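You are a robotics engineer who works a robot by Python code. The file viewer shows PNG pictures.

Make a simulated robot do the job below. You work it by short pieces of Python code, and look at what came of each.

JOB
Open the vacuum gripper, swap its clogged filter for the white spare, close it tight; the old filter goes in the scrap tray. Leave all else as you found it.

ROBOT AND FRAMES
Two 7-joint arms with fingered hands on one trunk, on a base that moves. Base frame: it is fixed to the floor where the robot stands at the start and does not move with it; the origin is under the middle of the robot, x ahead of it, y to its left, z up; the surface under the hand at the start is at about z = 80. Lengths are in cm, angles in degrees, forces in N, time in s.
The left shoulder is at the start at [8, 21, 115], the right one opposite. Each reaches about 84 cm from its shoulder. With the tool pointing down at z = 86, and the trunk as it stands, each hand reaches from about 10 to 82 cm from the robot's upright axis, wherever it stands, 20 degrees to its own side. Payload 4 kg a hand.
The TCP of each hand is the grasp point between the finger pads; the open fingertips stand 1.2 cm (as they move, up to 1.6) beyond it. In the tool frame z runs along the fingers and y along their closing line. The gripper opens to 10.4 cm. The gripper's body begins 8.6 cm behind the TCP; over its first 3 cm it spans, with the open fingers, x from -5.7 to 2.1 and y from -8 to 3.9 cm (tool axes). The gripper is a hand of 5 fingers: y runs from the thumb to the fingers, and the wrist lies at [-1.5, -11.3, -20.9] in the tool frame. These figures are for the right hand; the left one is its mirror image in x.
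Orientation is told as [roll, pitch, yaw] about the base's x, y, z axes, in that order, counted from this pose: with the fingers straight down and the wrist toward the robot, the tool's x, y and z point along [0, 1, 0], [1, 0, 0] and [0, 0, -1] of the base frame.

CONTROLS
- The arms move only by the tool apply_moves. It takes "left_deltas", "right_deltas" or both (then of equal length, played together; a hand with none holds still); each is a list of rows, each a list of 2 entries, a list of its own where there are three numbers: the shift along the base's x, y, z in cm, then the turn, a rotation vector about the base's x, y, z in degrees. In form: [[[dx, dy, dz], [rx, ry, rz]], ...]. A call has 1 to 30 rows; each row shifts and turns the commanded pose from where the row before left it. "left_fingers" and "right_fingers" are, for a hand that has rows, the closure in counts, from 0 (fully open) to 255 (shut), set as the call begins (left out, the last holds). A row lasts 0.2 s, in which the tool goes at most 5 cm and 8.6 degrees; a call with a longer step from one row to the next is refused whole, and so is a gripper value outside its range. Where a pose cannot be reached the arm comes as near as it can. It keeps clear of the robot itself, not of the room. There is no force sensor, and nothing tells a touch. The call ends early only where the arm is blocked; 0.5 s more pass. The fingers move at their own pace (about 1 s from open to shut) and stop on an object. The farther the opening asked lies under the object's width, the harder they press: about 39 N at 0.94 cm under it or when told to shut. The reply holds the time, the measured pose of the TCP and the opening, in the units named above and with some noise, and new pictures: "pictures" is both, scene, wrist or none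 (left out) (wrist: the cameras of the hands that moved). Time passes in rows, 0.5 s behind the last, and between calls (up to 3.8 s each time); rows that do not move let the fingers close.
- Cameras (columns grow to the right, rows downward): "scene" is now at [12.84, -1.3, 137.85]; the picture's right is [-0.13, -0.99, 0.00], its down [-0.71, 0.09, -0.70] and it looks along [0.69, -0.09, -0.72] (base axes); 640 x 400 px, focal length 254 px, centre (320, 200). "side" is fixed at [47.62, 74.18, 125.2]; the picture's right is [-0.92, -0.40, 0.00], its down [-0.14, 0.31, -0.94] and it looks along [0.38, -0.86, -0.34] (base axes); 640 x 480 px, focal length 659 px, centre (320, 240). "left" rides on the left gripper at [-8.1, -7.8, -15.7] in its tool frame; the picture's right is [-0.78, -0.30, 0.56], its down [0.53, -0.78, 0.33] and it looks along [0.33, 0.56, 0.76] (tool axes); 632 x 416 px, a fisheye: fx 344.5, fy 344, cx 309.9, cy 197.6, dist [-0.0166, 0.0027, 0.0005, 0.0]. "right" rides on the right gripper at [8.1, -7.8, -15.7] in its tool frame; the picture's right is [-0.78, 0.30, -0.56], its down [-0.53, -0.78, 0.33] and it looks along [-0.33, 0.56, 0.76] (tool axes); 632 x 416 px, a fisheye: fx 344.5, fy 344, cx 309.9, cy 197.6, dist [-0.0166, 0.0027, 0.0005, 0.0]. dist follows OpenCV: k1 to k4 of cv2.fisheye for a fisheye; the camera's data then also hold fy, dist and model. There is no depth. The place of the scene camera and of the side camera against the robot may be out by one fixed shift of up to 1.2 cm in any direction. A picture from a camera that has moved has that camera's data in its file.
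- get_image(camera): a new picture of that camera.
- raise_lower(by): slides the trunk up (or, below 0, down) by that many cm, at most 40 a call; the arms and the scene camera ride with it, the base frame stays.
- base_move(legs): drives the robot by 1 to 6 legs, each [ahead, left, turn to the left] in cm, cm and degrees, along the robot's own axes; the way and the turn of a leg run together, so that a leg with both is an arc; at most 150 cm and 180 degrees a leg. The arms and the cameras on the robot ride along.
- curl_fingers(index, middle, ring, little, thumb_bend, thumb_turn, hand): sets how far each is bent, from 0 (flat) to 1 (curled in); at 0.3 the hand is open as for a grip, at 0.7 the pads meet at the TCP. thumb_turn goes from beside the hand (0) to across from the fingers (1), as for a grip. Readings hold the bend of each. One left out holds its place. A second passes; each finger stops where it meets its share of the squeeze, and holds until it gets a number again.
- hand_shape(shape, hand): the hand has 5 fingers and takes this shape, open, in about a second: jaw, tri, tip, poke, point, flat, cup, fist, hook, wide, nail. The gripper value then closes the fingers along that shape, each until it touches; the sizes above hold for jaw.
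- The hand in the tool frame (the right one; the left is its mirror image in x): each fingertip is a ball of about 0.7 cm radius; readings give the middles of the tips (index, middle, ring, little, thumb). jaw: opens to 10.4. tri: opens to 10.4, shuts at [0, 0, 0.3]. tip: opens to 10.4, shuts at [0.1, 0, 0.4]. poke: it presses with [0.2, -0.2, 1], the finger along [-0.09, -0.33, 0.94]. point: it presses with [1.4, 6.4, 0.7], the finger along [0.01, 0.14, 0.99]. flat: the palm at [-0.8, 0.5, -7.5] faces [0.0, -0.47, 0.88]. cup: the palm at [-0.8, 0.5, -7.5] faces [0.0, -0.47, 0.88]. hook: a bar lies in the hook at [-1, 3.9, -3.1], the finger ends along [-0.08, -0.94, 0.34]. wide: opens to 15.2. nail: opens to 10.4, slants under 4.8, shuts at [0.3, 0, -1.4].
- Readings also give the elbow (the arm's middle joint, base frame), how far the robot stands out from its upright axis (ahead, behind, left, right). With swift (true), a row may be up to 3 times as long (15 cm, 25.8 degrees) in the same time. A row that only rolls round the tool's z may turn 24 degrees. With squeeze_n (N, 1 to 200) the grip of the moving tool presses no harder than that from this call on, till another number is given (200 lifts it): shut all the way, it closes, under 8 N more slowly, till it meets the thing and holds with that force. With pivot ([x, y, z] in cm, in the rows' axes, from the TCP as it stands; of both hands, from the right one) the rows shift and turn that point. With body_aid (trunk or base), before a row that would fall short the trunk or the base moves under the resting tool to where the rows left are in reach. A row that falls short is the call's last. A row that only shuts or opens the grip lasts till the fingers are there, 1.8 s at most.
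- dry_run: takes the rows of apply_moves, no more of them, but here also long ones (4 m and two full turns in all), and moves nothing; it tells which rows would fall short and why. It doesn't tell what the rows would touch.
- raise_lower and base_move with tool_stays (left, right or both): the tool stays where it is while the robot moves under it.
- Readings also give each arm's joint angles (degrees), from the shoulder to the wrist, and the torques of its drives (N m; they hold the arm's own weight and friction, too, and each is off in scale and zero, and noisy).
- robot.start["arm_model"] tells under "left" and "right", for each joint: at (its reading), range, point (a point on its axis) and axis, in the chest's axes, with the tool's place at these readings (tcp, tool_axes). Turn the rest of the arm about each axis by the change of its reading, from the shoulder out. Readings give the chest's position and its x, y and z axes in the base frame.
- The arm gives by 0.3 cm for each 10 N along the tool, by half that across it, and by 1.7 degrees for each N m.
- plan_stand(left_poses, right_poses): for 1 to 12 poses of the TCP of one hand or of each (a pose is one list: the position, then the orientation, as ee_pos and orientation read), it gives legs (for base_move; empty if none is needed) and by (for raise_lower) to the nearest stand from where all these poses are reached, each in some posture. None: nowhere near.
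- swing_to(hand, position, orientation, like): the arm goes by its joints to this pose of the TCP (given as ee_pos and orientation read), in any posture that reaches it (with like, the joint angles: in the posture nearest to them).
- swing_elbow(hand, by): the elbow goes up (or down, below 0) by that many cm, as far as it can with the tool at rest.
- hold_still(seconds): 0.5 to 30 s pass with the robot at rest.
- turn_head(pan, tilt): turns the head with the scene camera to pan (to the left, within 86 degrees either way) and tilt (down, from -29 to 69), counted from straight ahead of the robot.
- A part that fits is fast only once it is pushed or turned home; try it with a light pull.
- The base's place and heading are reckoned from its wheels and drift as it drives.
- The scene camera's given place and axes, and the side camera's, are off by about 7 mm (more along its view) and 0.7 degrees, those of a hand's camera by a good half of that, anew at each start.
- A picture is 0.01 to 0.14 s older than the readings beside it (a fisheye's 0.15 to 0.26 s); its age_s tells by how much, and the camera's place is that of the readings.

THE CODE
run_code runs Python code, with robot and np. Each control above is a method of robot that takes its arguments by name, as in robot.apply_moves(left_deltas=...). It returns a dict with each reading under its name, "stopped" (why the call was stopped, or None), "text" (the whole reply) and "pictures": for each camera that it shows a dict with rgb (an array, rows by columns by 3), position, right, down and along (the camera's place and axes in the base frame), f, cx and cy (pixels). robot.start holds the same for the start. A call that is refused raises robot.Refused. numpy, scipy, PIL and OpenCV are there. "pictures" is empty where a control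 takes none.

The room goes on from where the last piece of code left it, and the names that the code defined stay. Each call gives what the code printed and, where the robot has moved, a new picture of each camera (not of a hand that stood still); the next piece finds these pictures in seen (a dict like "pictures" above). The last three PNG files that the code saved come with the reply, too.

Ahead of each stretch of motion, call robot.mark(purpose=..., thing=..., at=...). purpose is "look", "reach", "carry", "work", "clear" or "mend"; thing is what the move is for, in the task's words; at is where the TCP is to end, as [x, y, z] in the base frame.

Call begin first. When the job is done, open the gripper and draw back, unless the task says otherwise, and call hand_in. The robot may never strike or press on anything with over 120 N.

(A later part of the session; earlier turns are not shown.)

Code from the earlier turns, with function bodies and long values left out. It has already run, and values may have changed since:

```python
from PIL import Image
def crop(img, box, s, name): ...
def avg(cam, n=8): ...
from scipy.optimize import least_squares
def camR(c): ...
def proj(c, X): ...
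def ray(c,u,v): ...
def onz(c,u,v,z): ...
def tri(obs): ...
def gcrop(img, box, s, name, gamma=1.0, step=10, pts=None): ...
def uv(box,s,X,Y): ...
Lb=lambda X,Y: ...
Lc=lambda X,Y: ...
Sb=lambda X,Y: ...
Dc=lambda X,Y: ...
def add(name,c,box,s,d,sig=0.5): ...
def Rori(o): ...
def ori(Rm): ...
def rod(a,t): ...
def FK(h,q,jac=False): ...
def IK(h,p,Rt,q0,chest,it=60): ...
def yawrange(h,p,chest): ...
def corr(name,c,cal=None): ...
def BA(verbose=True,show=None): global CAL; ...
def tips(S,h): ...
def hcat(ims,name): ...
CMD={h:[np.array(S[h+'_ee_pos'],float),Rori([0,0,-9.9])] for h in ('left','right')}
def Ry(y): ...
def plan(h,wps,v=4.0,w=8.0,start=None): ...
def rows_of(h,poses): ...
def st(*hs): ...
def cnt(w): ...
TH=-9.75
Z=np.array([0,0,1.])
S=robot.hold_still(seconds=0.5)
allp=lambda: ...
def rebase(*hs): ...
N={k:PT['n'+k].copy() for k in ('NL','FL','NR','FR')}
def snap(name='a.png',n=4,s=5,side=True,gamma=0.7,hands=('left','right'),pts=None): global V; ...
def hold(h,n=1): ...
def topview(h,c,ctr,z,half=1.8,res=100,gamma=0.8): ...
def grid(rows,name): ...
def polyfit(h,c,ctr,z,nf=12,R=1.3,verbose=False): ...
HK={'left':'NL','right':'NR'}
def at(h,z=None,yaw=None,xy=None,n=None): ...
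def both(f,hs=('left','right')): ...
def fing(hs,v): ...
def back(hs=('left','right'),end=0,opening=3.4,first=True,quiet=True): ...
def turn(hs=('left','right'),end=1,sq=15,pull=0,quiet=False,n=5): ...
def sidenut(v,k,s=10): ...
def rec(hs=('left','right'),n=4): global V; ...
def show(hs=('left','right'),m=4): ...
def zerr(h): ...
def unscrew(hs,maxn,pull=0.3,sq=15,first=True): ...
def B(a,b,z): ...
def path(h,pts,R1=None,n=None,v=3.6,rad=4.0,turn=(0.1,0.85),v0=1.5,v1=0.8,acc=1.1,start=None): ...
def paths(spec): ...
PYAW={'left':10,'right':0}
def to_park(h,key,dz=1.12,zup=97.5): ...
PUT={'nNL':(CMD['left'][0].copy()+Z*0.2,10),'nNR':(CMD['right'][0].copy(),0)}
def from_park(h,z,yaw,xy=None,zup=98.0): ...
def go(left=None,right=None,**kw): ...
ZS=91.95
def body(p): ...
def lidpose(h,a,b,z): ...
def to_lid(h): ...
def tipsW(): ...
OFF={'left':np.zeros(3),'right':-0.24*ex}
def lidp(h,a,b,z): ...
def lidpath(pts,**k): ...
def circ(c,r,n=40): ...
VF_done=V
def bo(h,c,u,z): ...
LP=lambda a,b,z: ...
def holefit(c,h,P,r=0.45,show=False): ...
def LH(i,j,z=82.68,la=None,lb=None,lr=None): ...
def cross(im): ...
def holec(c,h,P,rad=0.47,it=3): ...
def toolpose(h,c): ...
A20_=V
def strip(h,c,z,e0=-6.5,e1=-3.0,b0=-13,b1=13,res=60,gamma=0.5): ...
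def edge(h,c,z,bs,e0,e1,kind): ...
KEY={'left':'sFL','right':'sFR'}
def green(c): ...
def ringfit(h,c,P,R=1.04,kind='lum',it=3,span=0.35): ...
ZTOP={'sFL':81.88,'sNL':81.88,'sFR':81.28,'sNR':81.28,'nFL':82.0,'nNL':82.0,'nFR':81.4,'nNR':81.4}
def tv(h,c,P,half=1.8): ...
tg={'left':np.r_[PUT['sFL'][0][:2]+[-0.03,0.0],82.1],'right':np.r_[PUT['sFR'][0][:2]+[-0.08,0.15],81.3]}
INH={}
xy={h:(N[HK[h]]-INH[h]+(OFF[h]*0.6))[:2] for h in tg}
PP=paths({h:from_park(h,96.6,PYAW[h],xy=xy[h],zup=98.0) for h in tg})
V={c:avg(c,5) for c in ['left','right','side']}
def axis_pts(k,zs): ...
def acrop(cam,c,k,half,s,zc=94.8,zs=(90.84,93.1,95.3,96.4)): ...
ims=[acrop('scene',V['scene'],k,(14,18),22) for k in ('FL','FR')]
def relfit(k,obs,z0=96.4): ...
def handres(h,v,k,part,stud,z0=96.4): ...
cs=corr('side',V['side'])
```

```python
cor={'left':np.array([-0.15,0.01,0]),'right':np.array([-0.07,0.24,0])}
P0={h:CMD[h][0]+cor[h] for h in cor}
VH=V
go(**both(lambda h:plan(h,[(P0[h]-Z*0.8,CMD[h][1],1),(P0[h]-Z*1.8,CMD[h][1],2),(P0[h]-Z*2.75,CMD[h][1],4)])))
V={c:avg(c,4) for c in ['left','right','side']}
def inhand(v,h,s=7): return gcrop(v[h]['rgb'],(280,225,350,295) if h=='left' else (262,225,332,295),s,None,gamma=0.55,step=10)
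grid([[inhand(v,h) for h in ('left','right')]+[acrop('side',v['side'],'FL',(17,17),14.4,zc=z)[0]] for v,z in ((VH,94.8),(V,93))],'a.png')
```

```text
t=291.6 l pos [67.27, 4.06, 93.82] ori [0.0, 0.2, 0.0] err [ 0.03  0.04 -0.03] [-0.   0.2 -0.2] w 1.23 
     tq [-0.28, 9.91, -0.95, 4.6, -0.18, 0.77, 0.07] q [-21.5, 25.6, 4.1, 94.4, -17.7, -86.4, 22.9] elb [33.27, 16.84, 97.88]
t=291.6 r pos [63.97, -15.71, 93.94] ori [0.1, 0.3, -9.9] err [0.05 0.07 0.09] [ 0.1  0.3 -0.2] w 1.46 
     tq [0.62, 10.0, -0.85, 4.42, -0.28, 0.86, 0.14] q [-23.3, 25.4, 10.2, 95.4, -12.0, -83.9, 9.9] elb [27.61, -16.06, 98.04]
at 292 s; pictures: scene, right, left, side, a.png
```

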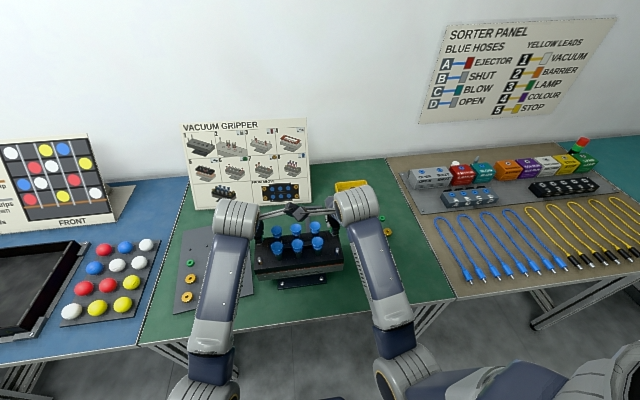

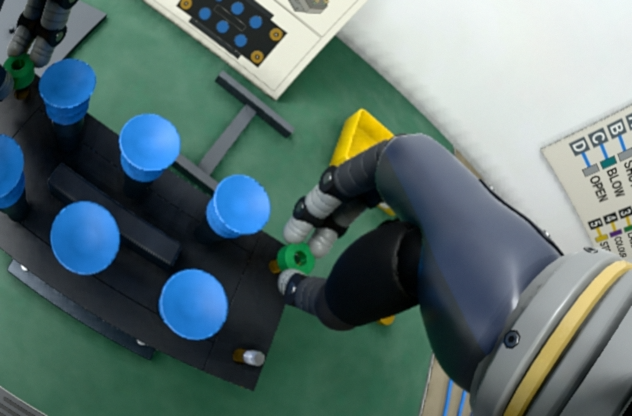

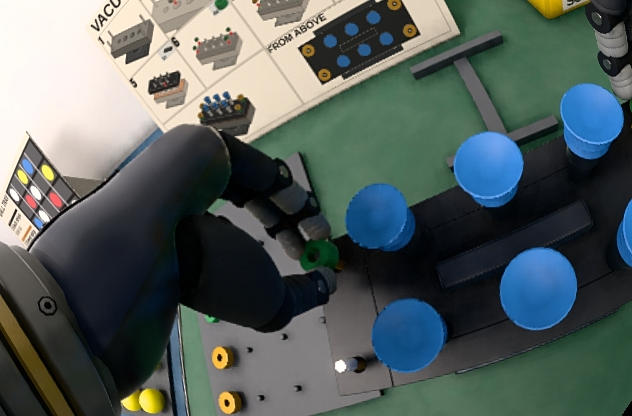

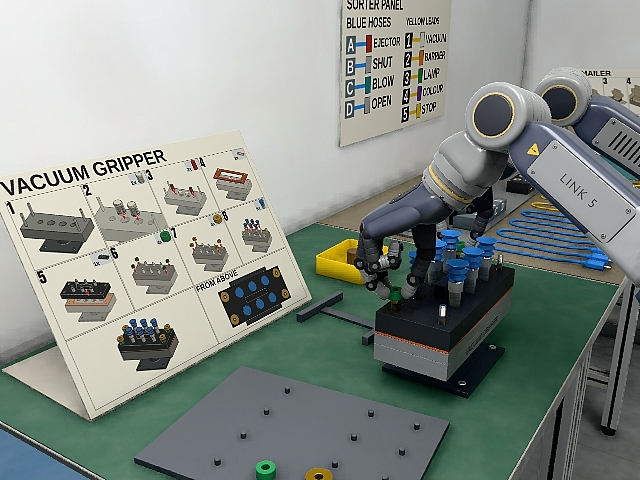

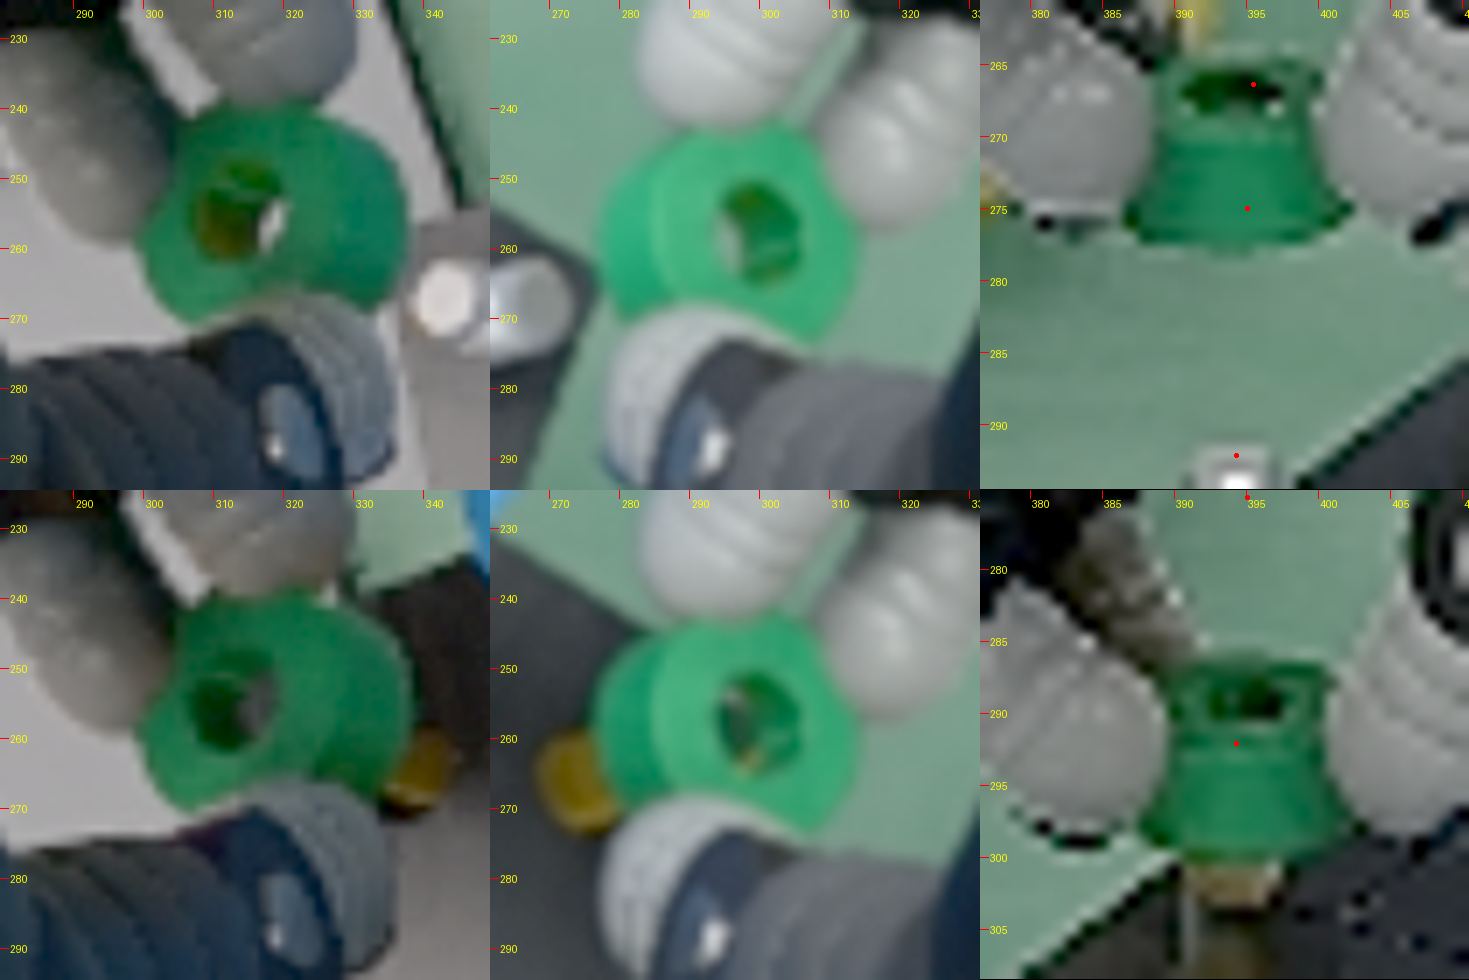

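```python
GOOD={'FL':CMD['left'][0].copy(),'FR':CMD['right'][0].copy()}
est={}
for k in ('sFR','sNR','nFR','nNR'):
    ps=[]
    for v,h in ((VF_done,'left'),(VF_done,'right'),(A20_,'left'),(A20_,'right')):
        P,r=ringfit(h,v[h],np.r_[PUT[k][0][:2],ZTOP[k]],R=1.04 if k[0]=='s' else 1.33,span=0.45,it=4); P,r=ringfit(h,v[h],P,R=0.42,span=0.2); ps.append((P[:2]-PUT[k][0][:2]))
    est[k]=np.array(ps); print(k,est[k].round(2).tolist())
print({k:np.median(est[k]-est['sFR'],0).round(2) for k in est})
grid([[tv(h,v[h],np.r_[PUT[k][0][:2],ZTOP[k]]) for k in est] for v,h in ((VF_done,'left'),(VF_done,'right'))],'b.png')
P0={h:CMD[h][0].copy() for h in CMD}
robot.mark(purpose='carry',thing='far spacers',at=[float(x) for x in P0['left']-Z*1.65])
go(**both(lambda h:plan(h,[(P0[h]-Z*1.3,CMD[h][1],3),(P0[h]-Z*1.65,CMD[h][1],2)])))
V={c:avg(c,3) for c in ['left','right','side']}
grid([[inhand(v,h) for h in ('left','right')]+[acrop('side',v['side'],'FL',(17,17),14.4,zc=z,zs=(90.84,91.95,93.1))[0]] for v,z in ((V,92),)],'a.png')
```

```text
sFR [[-0.01, 0.0], [-0.02, 0.08], [-0.56, 0.29], [-0.34, 0.04]]
sNR [[-0.13, -0.57], [-0.14, -0.52], [-0.11, 0.26], [-0.4, -0.54]]
nFR [[0.23, 0.06], [0.24, 0.2], [-0.05, 0.29], [0.04, 0.19]]
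nNR [[0.04, -0.44], [0.01, -0.31], [-0.23, -0.16], [-0.15, -0.34]]
{'sFR': array([0., 0.]), 'sNR': array([-0.09, -0.58]), 'nFR': array([0.32, 0.09]), 'nNR': array([ 0.12, -0.42])}
t=292.9 l pos [67.23, 4.07, 92.11] ori [-0.1, 0.2, 0.0] err [-0.01  0.05 -0.09] [-0.1  0.2 -0.2] w 1.24 
     tq [-0.59, 9.76, -0.84, 4.78, -0.31, 0.74, 0.1] q [-21.4, 24.0, 4.1, 93.3, -17.7, -83.6, 23.8] elb [32.35, 17.01, 97.92]
t=292.9 r pos [63.99, -15.92, 92.17] ori [0.1, 0.3, -9.9] err [ 0.07 -0.14 -0.03] [ 0.1  0.3 -0.2] w 1.46 
     tq [0.71, 8.93, -0.56, 5.08, -0.2, 0.78, 0.1] q [-23.2, 23.7, 10.3, 94.1, -11.7, -81.1, 10.5] elb [26.56, -15.91, 97.72]
at 293 s; pictures: scene, right, left, side, b.png, a.png
```

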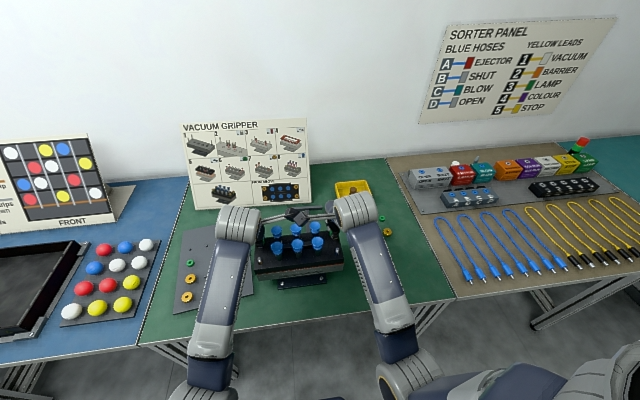

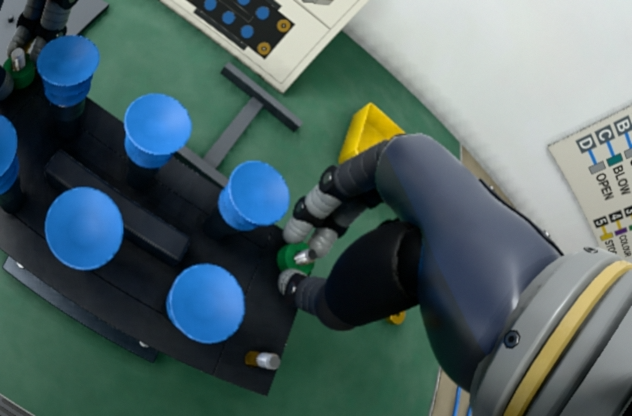

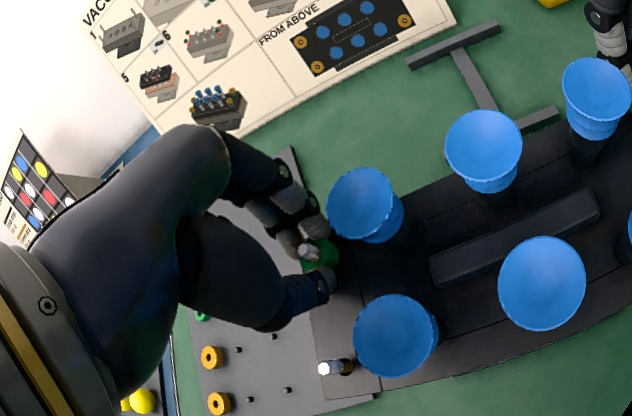

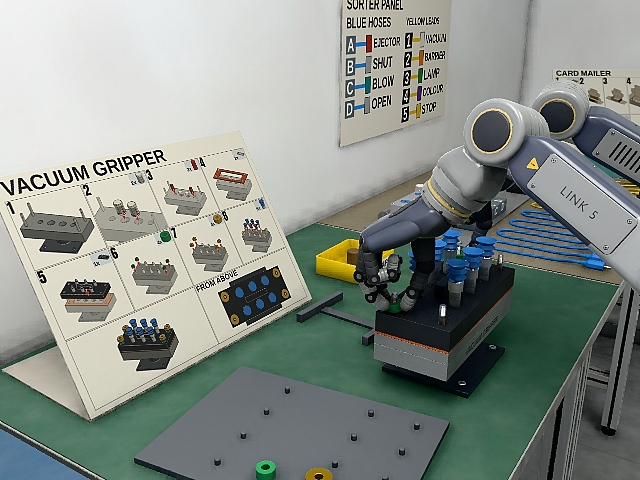

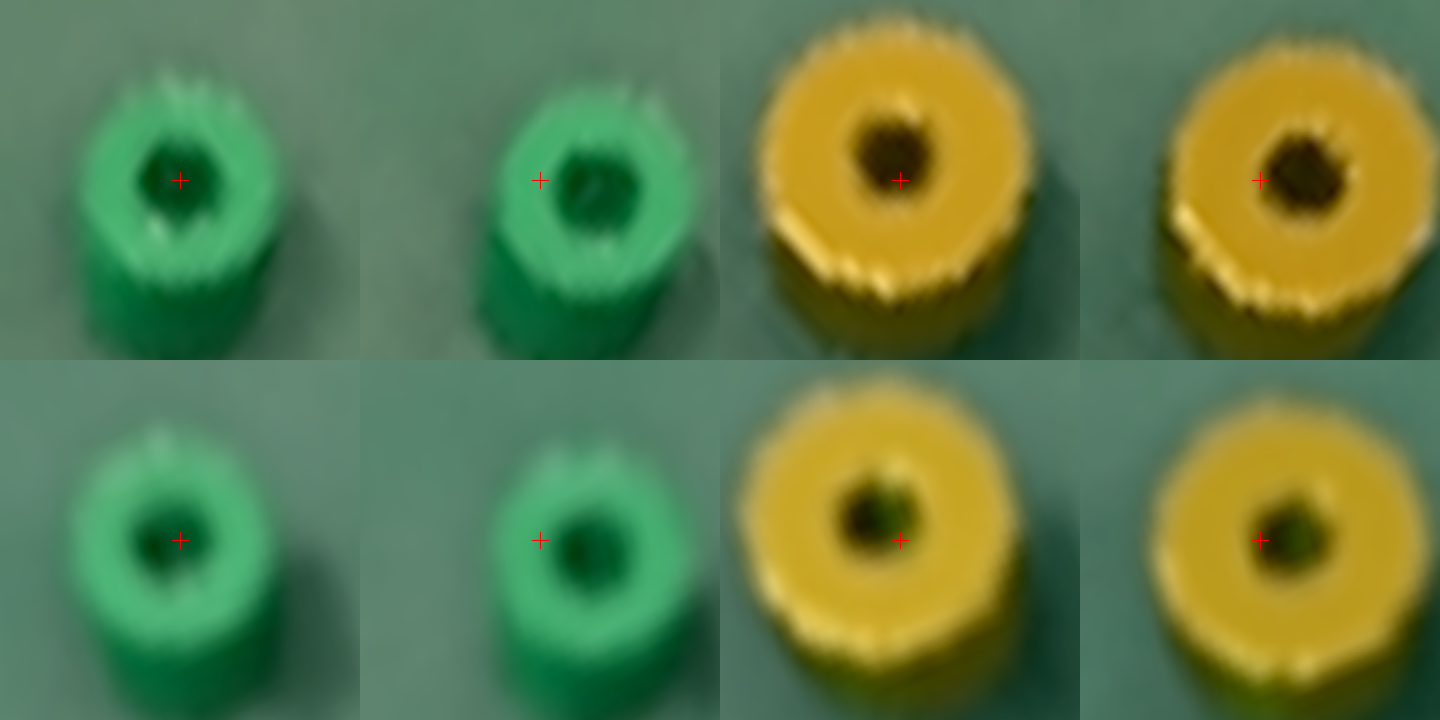

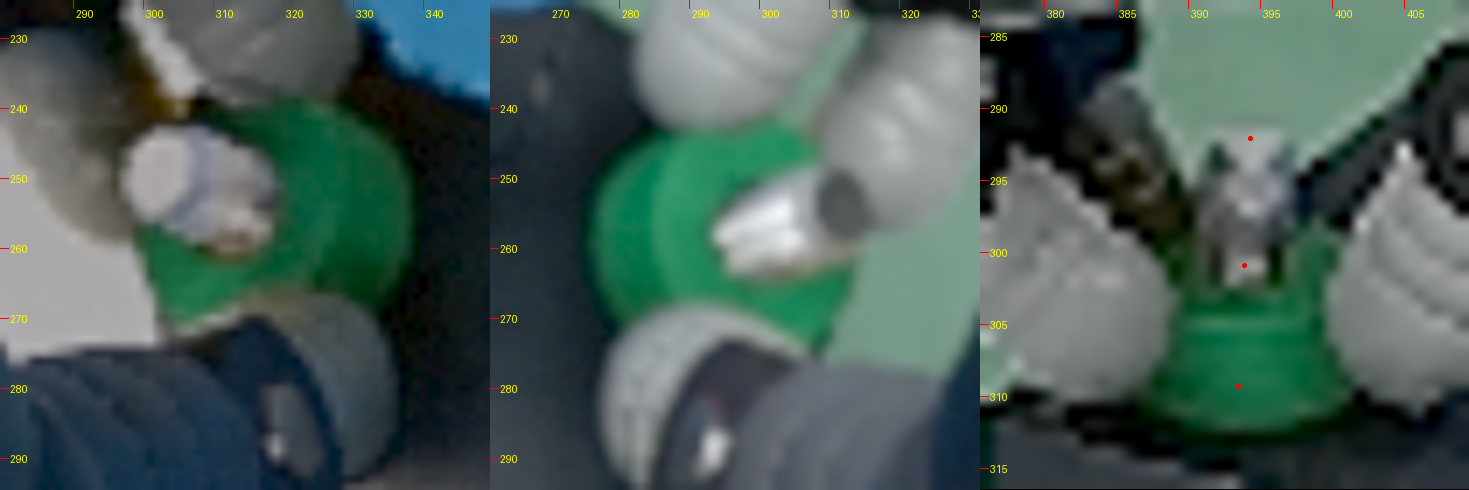

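```python
KEY={'left':'sNL','right':'sNR'}
tg={'left':np.r_[PUT['sNL'][0][:2]+[0.03,0.0],82.1],'right':np.r_[PUT['sNR'][0][:2]+[-0.18,-0.41],81.3]}
def fetch(tg,zup=96.8,n0=1):
    spec={}
    for h in tg:
        p=CMD[h][0]; q=tg[h]
        spec[h]=(([np.r_[p[:2],zup],np.r_[q[:2],zup-4],q],Ry(TH+PYAW[h])),dict(rad=[1.6,6.0],turn=(0.2,0.75),v0=1.0,v1=0.5))
    PP=paths(spec); return {h:hold(h,n0)+PP[h] for h in PP}
PP=fetch(tg)
for h in PP: print(h,[body(p).tolist() for p,_ in PP[h]])
robot.mark(purpose='reach',thing='near spacers',at=[float(x) for x in tg['left']])
go(**PP,lf=cnt(3.1),rf=cnt(3.1),squeeze_n=30)
V={c:avg(c,3) for c in ['left','right','side']}
REFPX={'left':(312,254.5),'right':(300,258)}
def offs(h,v,z,R=0.43):
    c=corr(h,v[h]); P0=onz(c,*REFPX[h],z); P,r=ringfit(h,v[h],P0,R=R,span=0.25,it=4); return (P-P0)[:2],r,proj(c,P)[0].round(1)
ok=True
for h in tg:
    d,r,u=offs(h,V,ZTOP[KEY[h]]); print(h,d.round(2),r,u); ok&=np.linalg.norm(d)<0.35 and abs(r-0.43)<0.06
im1=[inhand(V,h) for h in tg]
if ok:
    go(left=hold('left',3),right=hold('right',3),lf=cnt(1.0),rf=cnt(1.0),squeeze_n=3)
    V={c:avg(c,3) for c in ['left','right','side']}
    for h in tg: print(h,offs(h,V,ZTOP[KEY[h]]))
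grid([im1,[inhand(V,h) for h in tg]],'a.png')
gcrop(V['side']['rgb'],(360,200,540,350),6,'s.png',gamma=0.6)
```

```text
left [[2.9, 10.04, 92.2], [2.9, 10.04, 93.36], [2.9, 10.05, 95.5], [3.17, 12.51, 96.36], [3.53, 15.84, 95.76], [3.9, 19.17, 95.16], [4.26, 22.5, 94.57], [4.63, 25.83, 93.97], [4.98, 29.07, 93.04], [5.25, 31.54, 90.82], [5.34, 32.33, 88.01], [5.34, 32.35, 85.65], [5.34, 32.35, 83.88], [5.34, 32.35, 82.69], [5.34, 32.35, 82.1]]
right [[2.98, -10.04, 92.2], [2.98, -10.04, 93.39], [2.99, -10.07, 95.59], [4.32, -12.33, 96.33], [6.05, -15.27, 95.72], [7.78, -18.2, 95.12], [9.51, -21.14, 94.51], [11.23, -24.07, 93.91], [12.89, -26.89, 92.83], [14.06, -28.87, 90.34], [14.39, -29.42, 87.39], [14.39, -29.43, 84.95], [14.39, -29.43, 83.13], [14.39, -29.43, 81.91], [14.39, -29.43, 81.3]]
t=297.2 l pos [73.25, 25.68, 82.05] ori [-0.1, 0.2, 0.0] err [-0.18  0.08 -0.05] [-0.1  0.2 -0.2] w 3.01 
     tq [-0.86, 9.89, -1.13, 5.27, 0.19, 0.97, 0.16] q [5.0, 21.1, 16.4, 77.1, 1.7, -61.3, -12.7] elb [32.98, 21.45, 97.17]
t=297.2 r pos [72.05, -36.78, 81.32] ori [0.1, 0.3, -9.9] err [0.16 0.04 0.02] [ 0.1  0.3 -0.2] w 3.09 
     tq [0.48, 12.72, -1.03, 4.81, -0.05, 0.66, 0.18] q [3.3, 39.3, 18.9, 49.8, 1.3, -52.8, -22.3] elb [33.93, -21.93, 101.48]
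left [ 0.07 -0.04] 0.42 [312.2 253. ]
right [ 0.08 -0.26] 0.42 [304.  258.1]
t=298.6 l pos [73.46, 25.74, 82.16] ori [-0.1, 0.2, 0.0] err [0.03 0.14 0.06] [-0.1  0.2 -0.2] w 1.37 
     tq [-0.55, 9.42, -1.1, 5.47, 0.24, 0.91, 0.11] q [5.1, 21.3, 16.4, 77.0, 1.7, -61.3, -12.7] elb [32.79, 21.17, 97.37]
t=298.6 r pos [72.07, -36.78, 81.34] ori [0.1, 0.3, -9.9] err [0.18 0.04 0.04] [ 0.1  0.3 -0.2] w 1.28 
     tq [0.34, 11.42, -0.98, 4.73, 0.07, 0.48, 0.13] q [3.2, 39.3, 18.9, 49.8, 1.3, -52.8, -22.3] elb [33.76, -21.87, 101.7]
left (array([-0.03721408,  0.01644075]), np.float64(0.42), array([312. , 255.2]))
right (array([-0.10546522, -0.21390055]), np.float64(0.42), array([302.8, 260.9]))
at 299 s; pictures: scene, right, left, side, a.png, s.png
```

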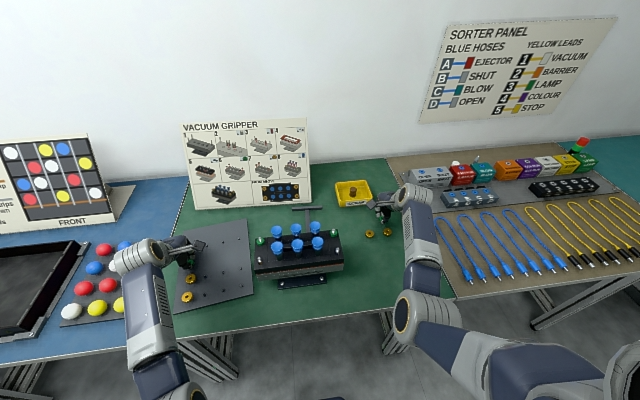

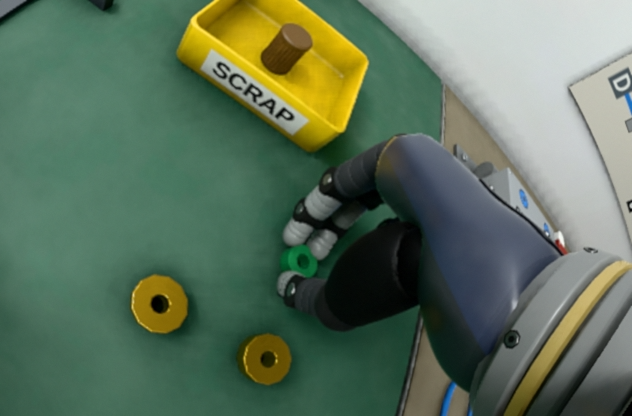

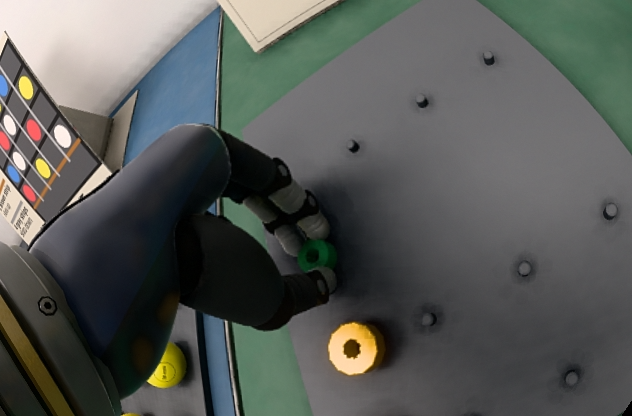

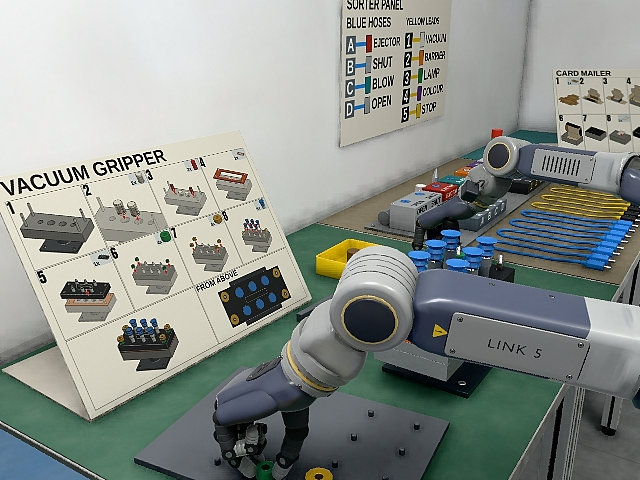

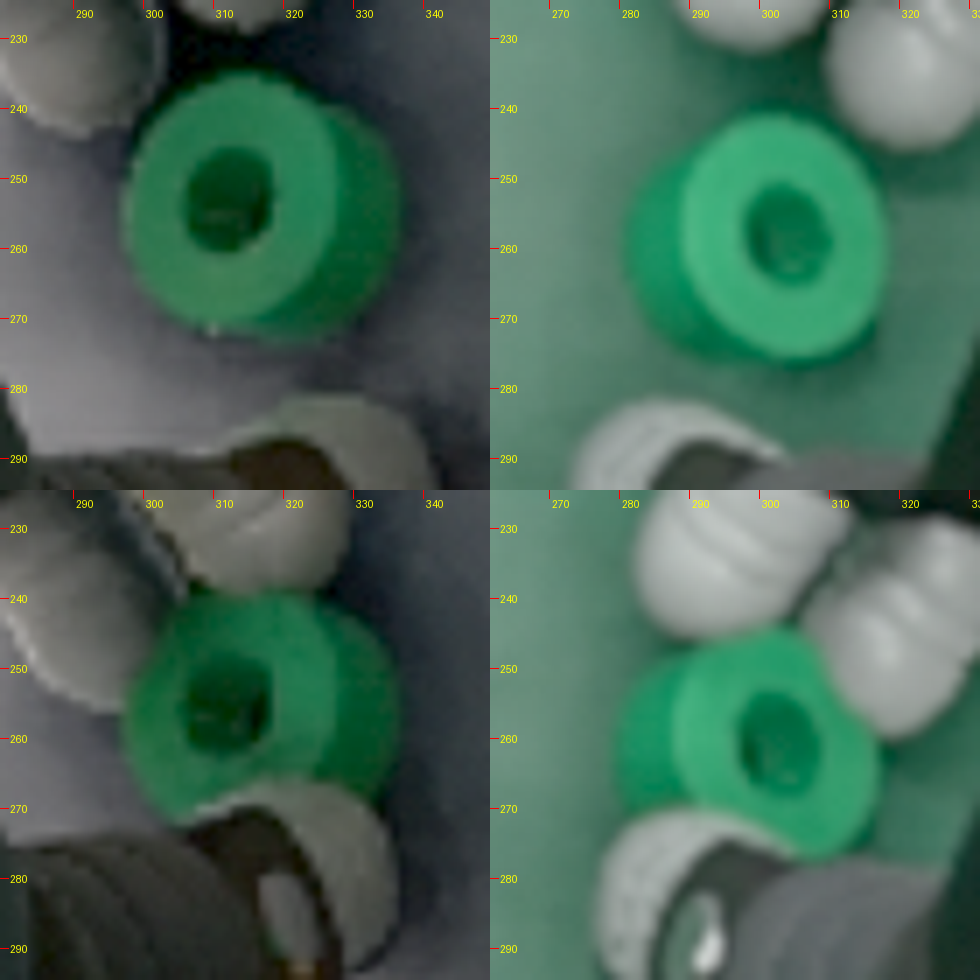

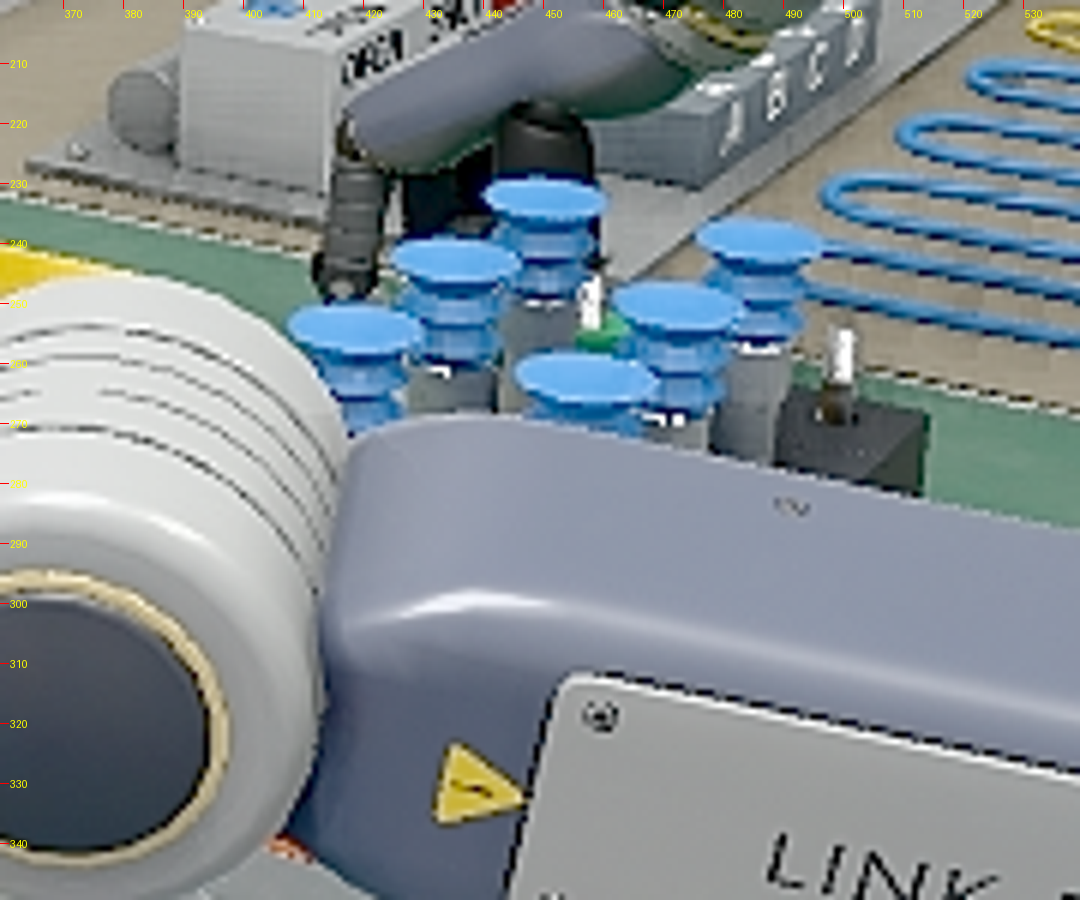

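```python
VG2=V
HK.update(left='NL',right='NR')
xy={h:(GOOD['F'+HK[h][1]]+N[HK[h]]-N['F'+HK[h][1]])[:2]-offs(h,V,ZTOP[KEY[h]])[0] for h in tg}
PP=paths({h:from_park(h,96.6,PYAW[h],xy=xy[h],zup=98.0) for h in tg})
robot.mark(purpose='carry',thing='near spacers',at=[float(x) for x in np.r_[xy['left'],92.2]])
go(**PP)
V={c:avg(c,6) for c in ['left','right','side']}; A26_=V
def hover_view(V,z0=96.4,name='a.png'):
    r1=[tv(h,V[h],np.r_[N[HK[h]][:2],z],1.8) for h in ('left','right') for z in (z0,93.1)]
    r2=[acrop('side',V['side'],HK[h],(14,26),12.85,zs=(90.84,93.1,z0-1.1,z0))[0] for h in ('left','right')]
    r2+=[acrop(o,V[o],HK[h],(22,41),8.15,zs=(90.84,93.1,z0-1.1,z0))[0] for h,o in (('left','right'),('right','left'))]
    W=Image.new('RGB',(1440,360+670))
    for i,im in enumerate(r1): W.paste(im,(360*i,0))
    for i,im in enumerate(r2): W.paste(im,(360*i,360))
    W.save(name)
hover_view(V)
```

```text
t=301.9 l pos [61.48, 5.03, 96.63] ori [-0.1, 0.2, 0.0] err [ 0.27 -0.03  0.03] [-0.1  0.2 -0.2] w 1.37 
     tq [-0.25, 8.47, -0.69, 4.16, -0.18, 0.79, 0.05] q [-22.2, 20.2, 0.4, 109.1, -18.7, -96.5, 24.2] elb [31.11, 18.18, 97.1]
t=301.9 r pos [58.02, -14.52, 96.38] ori [0.1, 0.3, -9.9] err [ 0.07  0.01 -0.22] [ 0.1  0.3 -0.2] w 1.23 
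     tq [0.15, 7.21, -0.6, 3.97, -0.25, 0.81, 0.15] q [-26.4, 19.5, 8.7, 109.7, -13.2, -93.0, 12.2] elb [24.45, -16.1, 97.16]
at 302 s; pictures: scene, right, left, side, a.png
```

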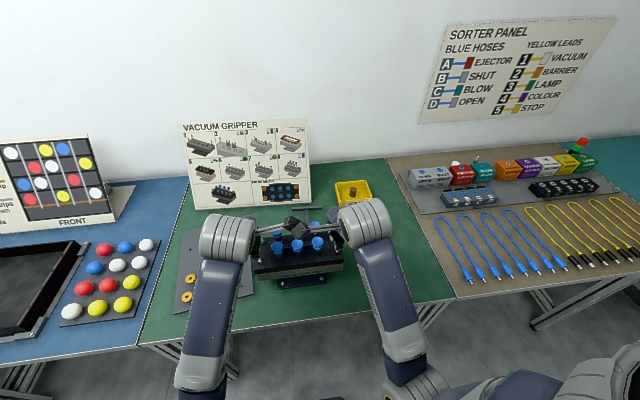

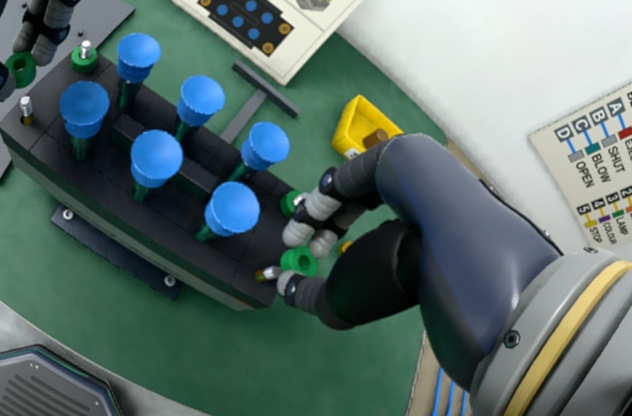

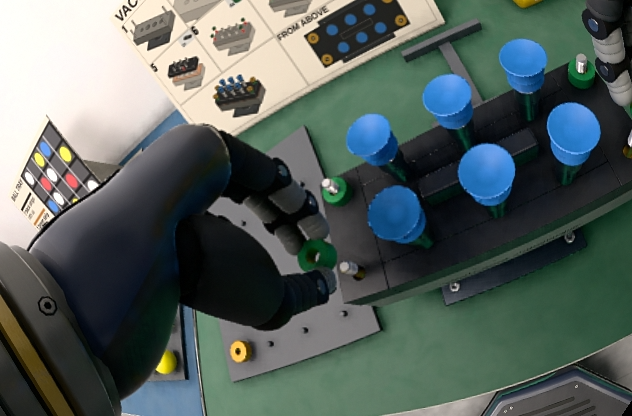

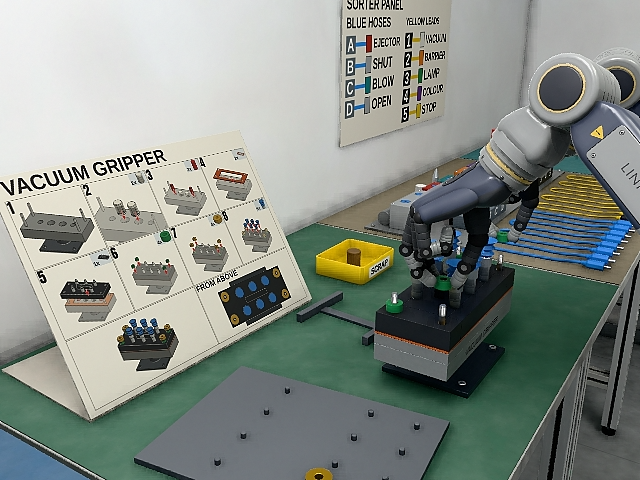

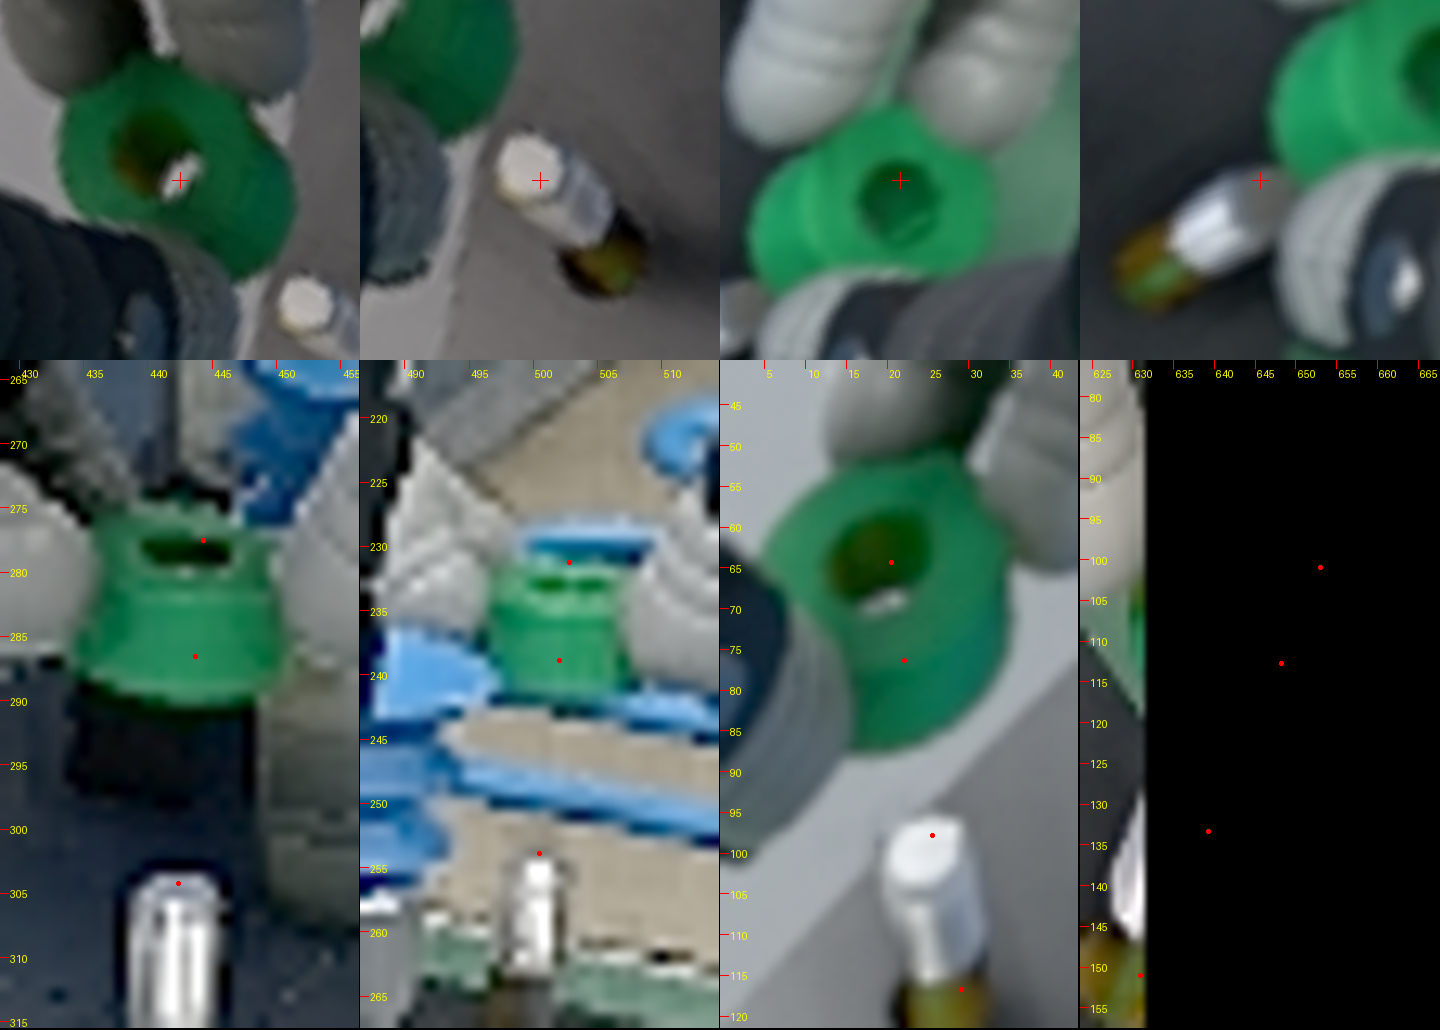

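```python
cs=corr('side',V['side'])
def hr(h,k,dp,ds,z0=96.4): return handres(h,V,k,np.r_[N[k][:2]+dp,z0],np.r_[N[k][:2]+ds,93.1],z0)
fl=relfit('NL',[(cs,(-1.25,0.7),1),(corr('right',V['right']),(-0.37,-1.96),0.6),hr('left','NL',(0.24,0.22),(0.15,0.10))])
fr=relfit('NR',[(cs,(0.15,1.15),1),hr('right','NR',(-0.22,0.0),(-0.23,0.02))])
print(fl,fr)
cor={'left':-np.r_[fl[0][:2],0],'right':-np.r_[fr[0][:2],0]}
if max(np.linalg.norm(c) for c in cor.values())<0.35:
    P0={h:CMD[h][0]+cor[h] for h in cor}
    VH=V
    go(**both(lambda h:plan(h,[(P0[h]-Z*0.8,CMD[h][1],1),(P0[h]-Z*1.8,CMD[h][1],2),(P0[h]-Z*2.7,CMD[h][1],4)])))
    V={c:avg(c,4) for c in ['left','right','side']}
    grid([[inhand(v,h,6) for h in ('left','right')]+[acrop('side',v['side'],k,(15,15),14,zc=z)[0] for k in ('NL','NR')] for v,z in ((VH,95.8),(V,93))],'a.png')
```

```text
(array([ 0.12,  0.14, -0.04]), array([-0.1, -0.1, -0.1,  0. ,  0. ,  0. ])) (array([ 0.04, -0.12, -0.17]), array([-0.4, -0.3, -0.1,  0.2]))
t=303.9 l pos [61.04, 5.0, 93.79] ori [-0.1, 0.2, 0.0] err [-0.05  0.08 -0.11] [-0.1  0.2 -0.2] w 1.34 
     tq [-0.78, 7.02, -0.97, 4.53, -0.21, 0.55, 0.13] q [-22.4, 16.1, 0.2, 107.6, -18.7, -91.2, 26.3] elb [29.08, 19.05, 96.57]
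t=303.9 r pos [58.01, -14.46, 93.81] ori [0.1, 0.3, -9.9] err [ 0.1  -0.05 -0.09] [ 0.1  0.3 -0.2] w 1.23 
     tq [0.43, 6.87, -0.58, 4.67, -0.36, 0.69, 0.16] q [-26.6, 15.8, 8.7, 107.9, -12.7, -87.9, 13.8] elb [22.47, -16.67, 96.62]
at 304 s; pictures: scene, right, left, side, a.png
```

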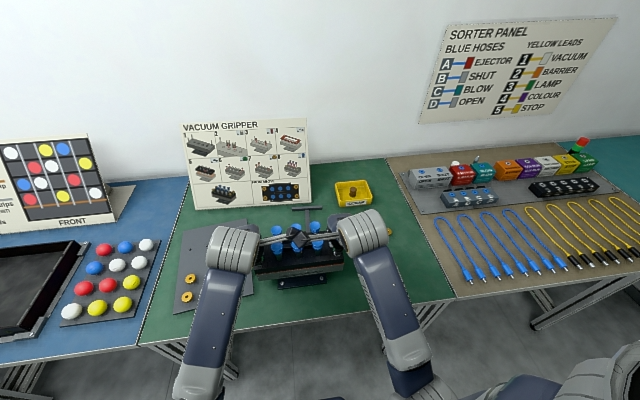

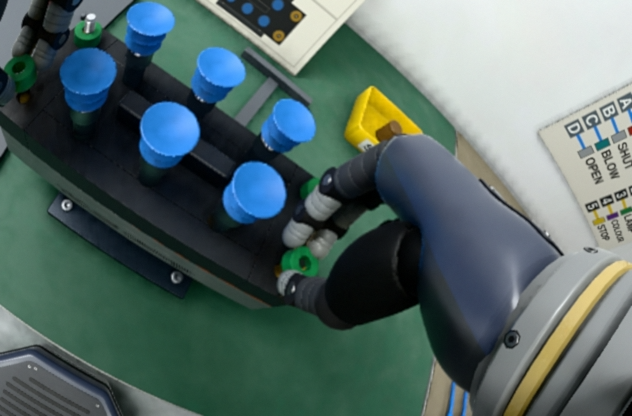

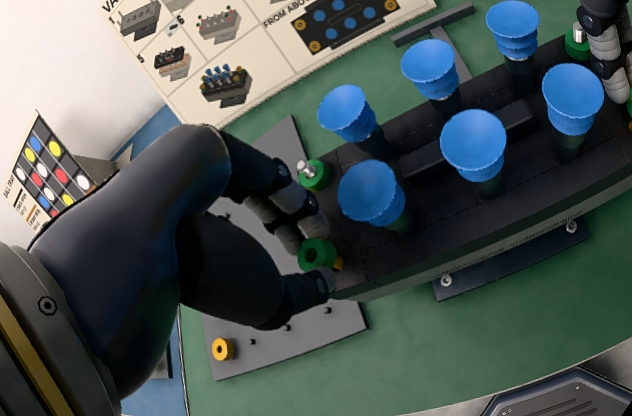

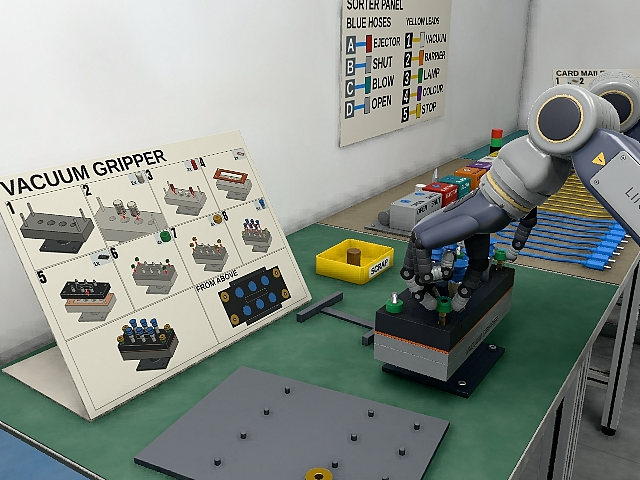

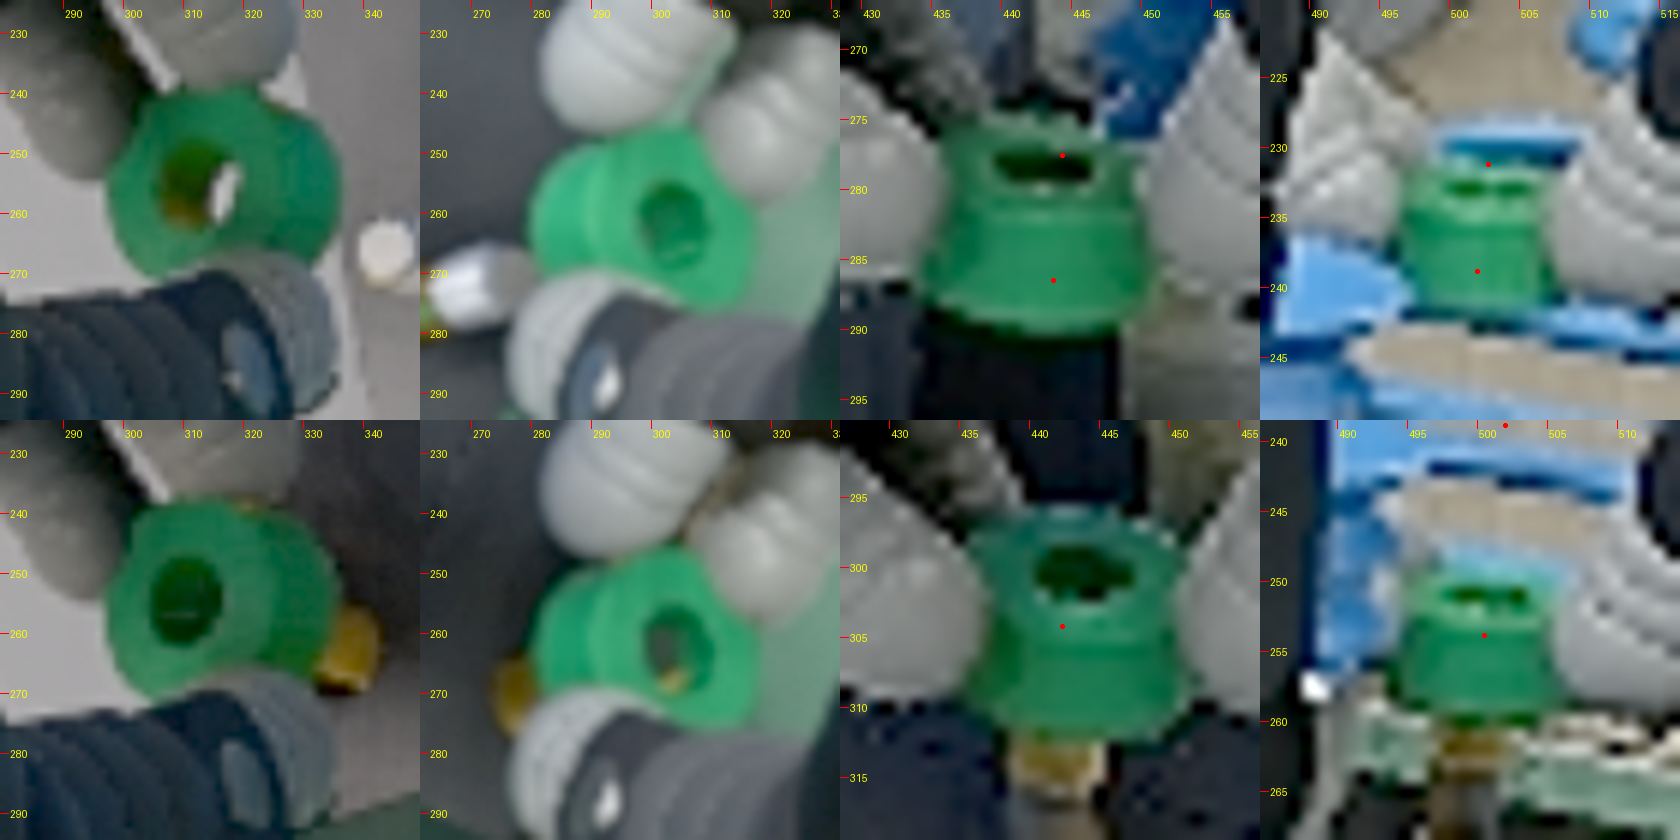

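```python
P0={h:CMD[h][0].copy() for h in CMD}
VH=V
go(left=plan('left',[(P0['left']+[0.2,0.0,0],CMD['left'][1],1),(P0['left']+[0.2,0.0,-0.3],CMD['left'][1],2)]),right=plan('right',[(P0['right']-Z*0.9,CMD['right'][1],3)]))
V={c:avg(c,4) for c in ['left','right','side']}
grid([[inhand(v,h,6) for h in ('left','right')]+[acrop('side',v['side'],k,(15,15),14,zc=z)[0] for k in ('NL','NR')] for v,z in ((VH,93),(V,93))],'a.png')
```

```text
t=304.9 l pos [61.16, 5.02, 93.41] ori [0.0, 0.2, 0.0] err [-0.13  0.1  -0.19] [-0.   0.2 -0.2] w 1.33 
     tq [-0.51, 8.41, -0.79, 4.63, -0.27, 0.77, 0.08] q [-22.3, 16.0, 0.2, 106.8, -18.6, -90.4, 26.5] elb [29.3, 19.17, 96.34]
t=304.9 r pos [58.04, -14.38, 93.16] ori [0.1, 0.1, -10.0] err [0.13 0.03 0.16] [ 0.1  0.1 -0.3] w 1.23 
     tq [0.37, 6.0, -0.61, 3.77, -0.1, 0.29, 0.15] q [-26.6, 14.8, 8.6, 107.5, -12.7, -86.3, 14.3] elb [22.16, -16.97, 96.48]
at 305 s; pictures: scene, right, left, side, a.png
```

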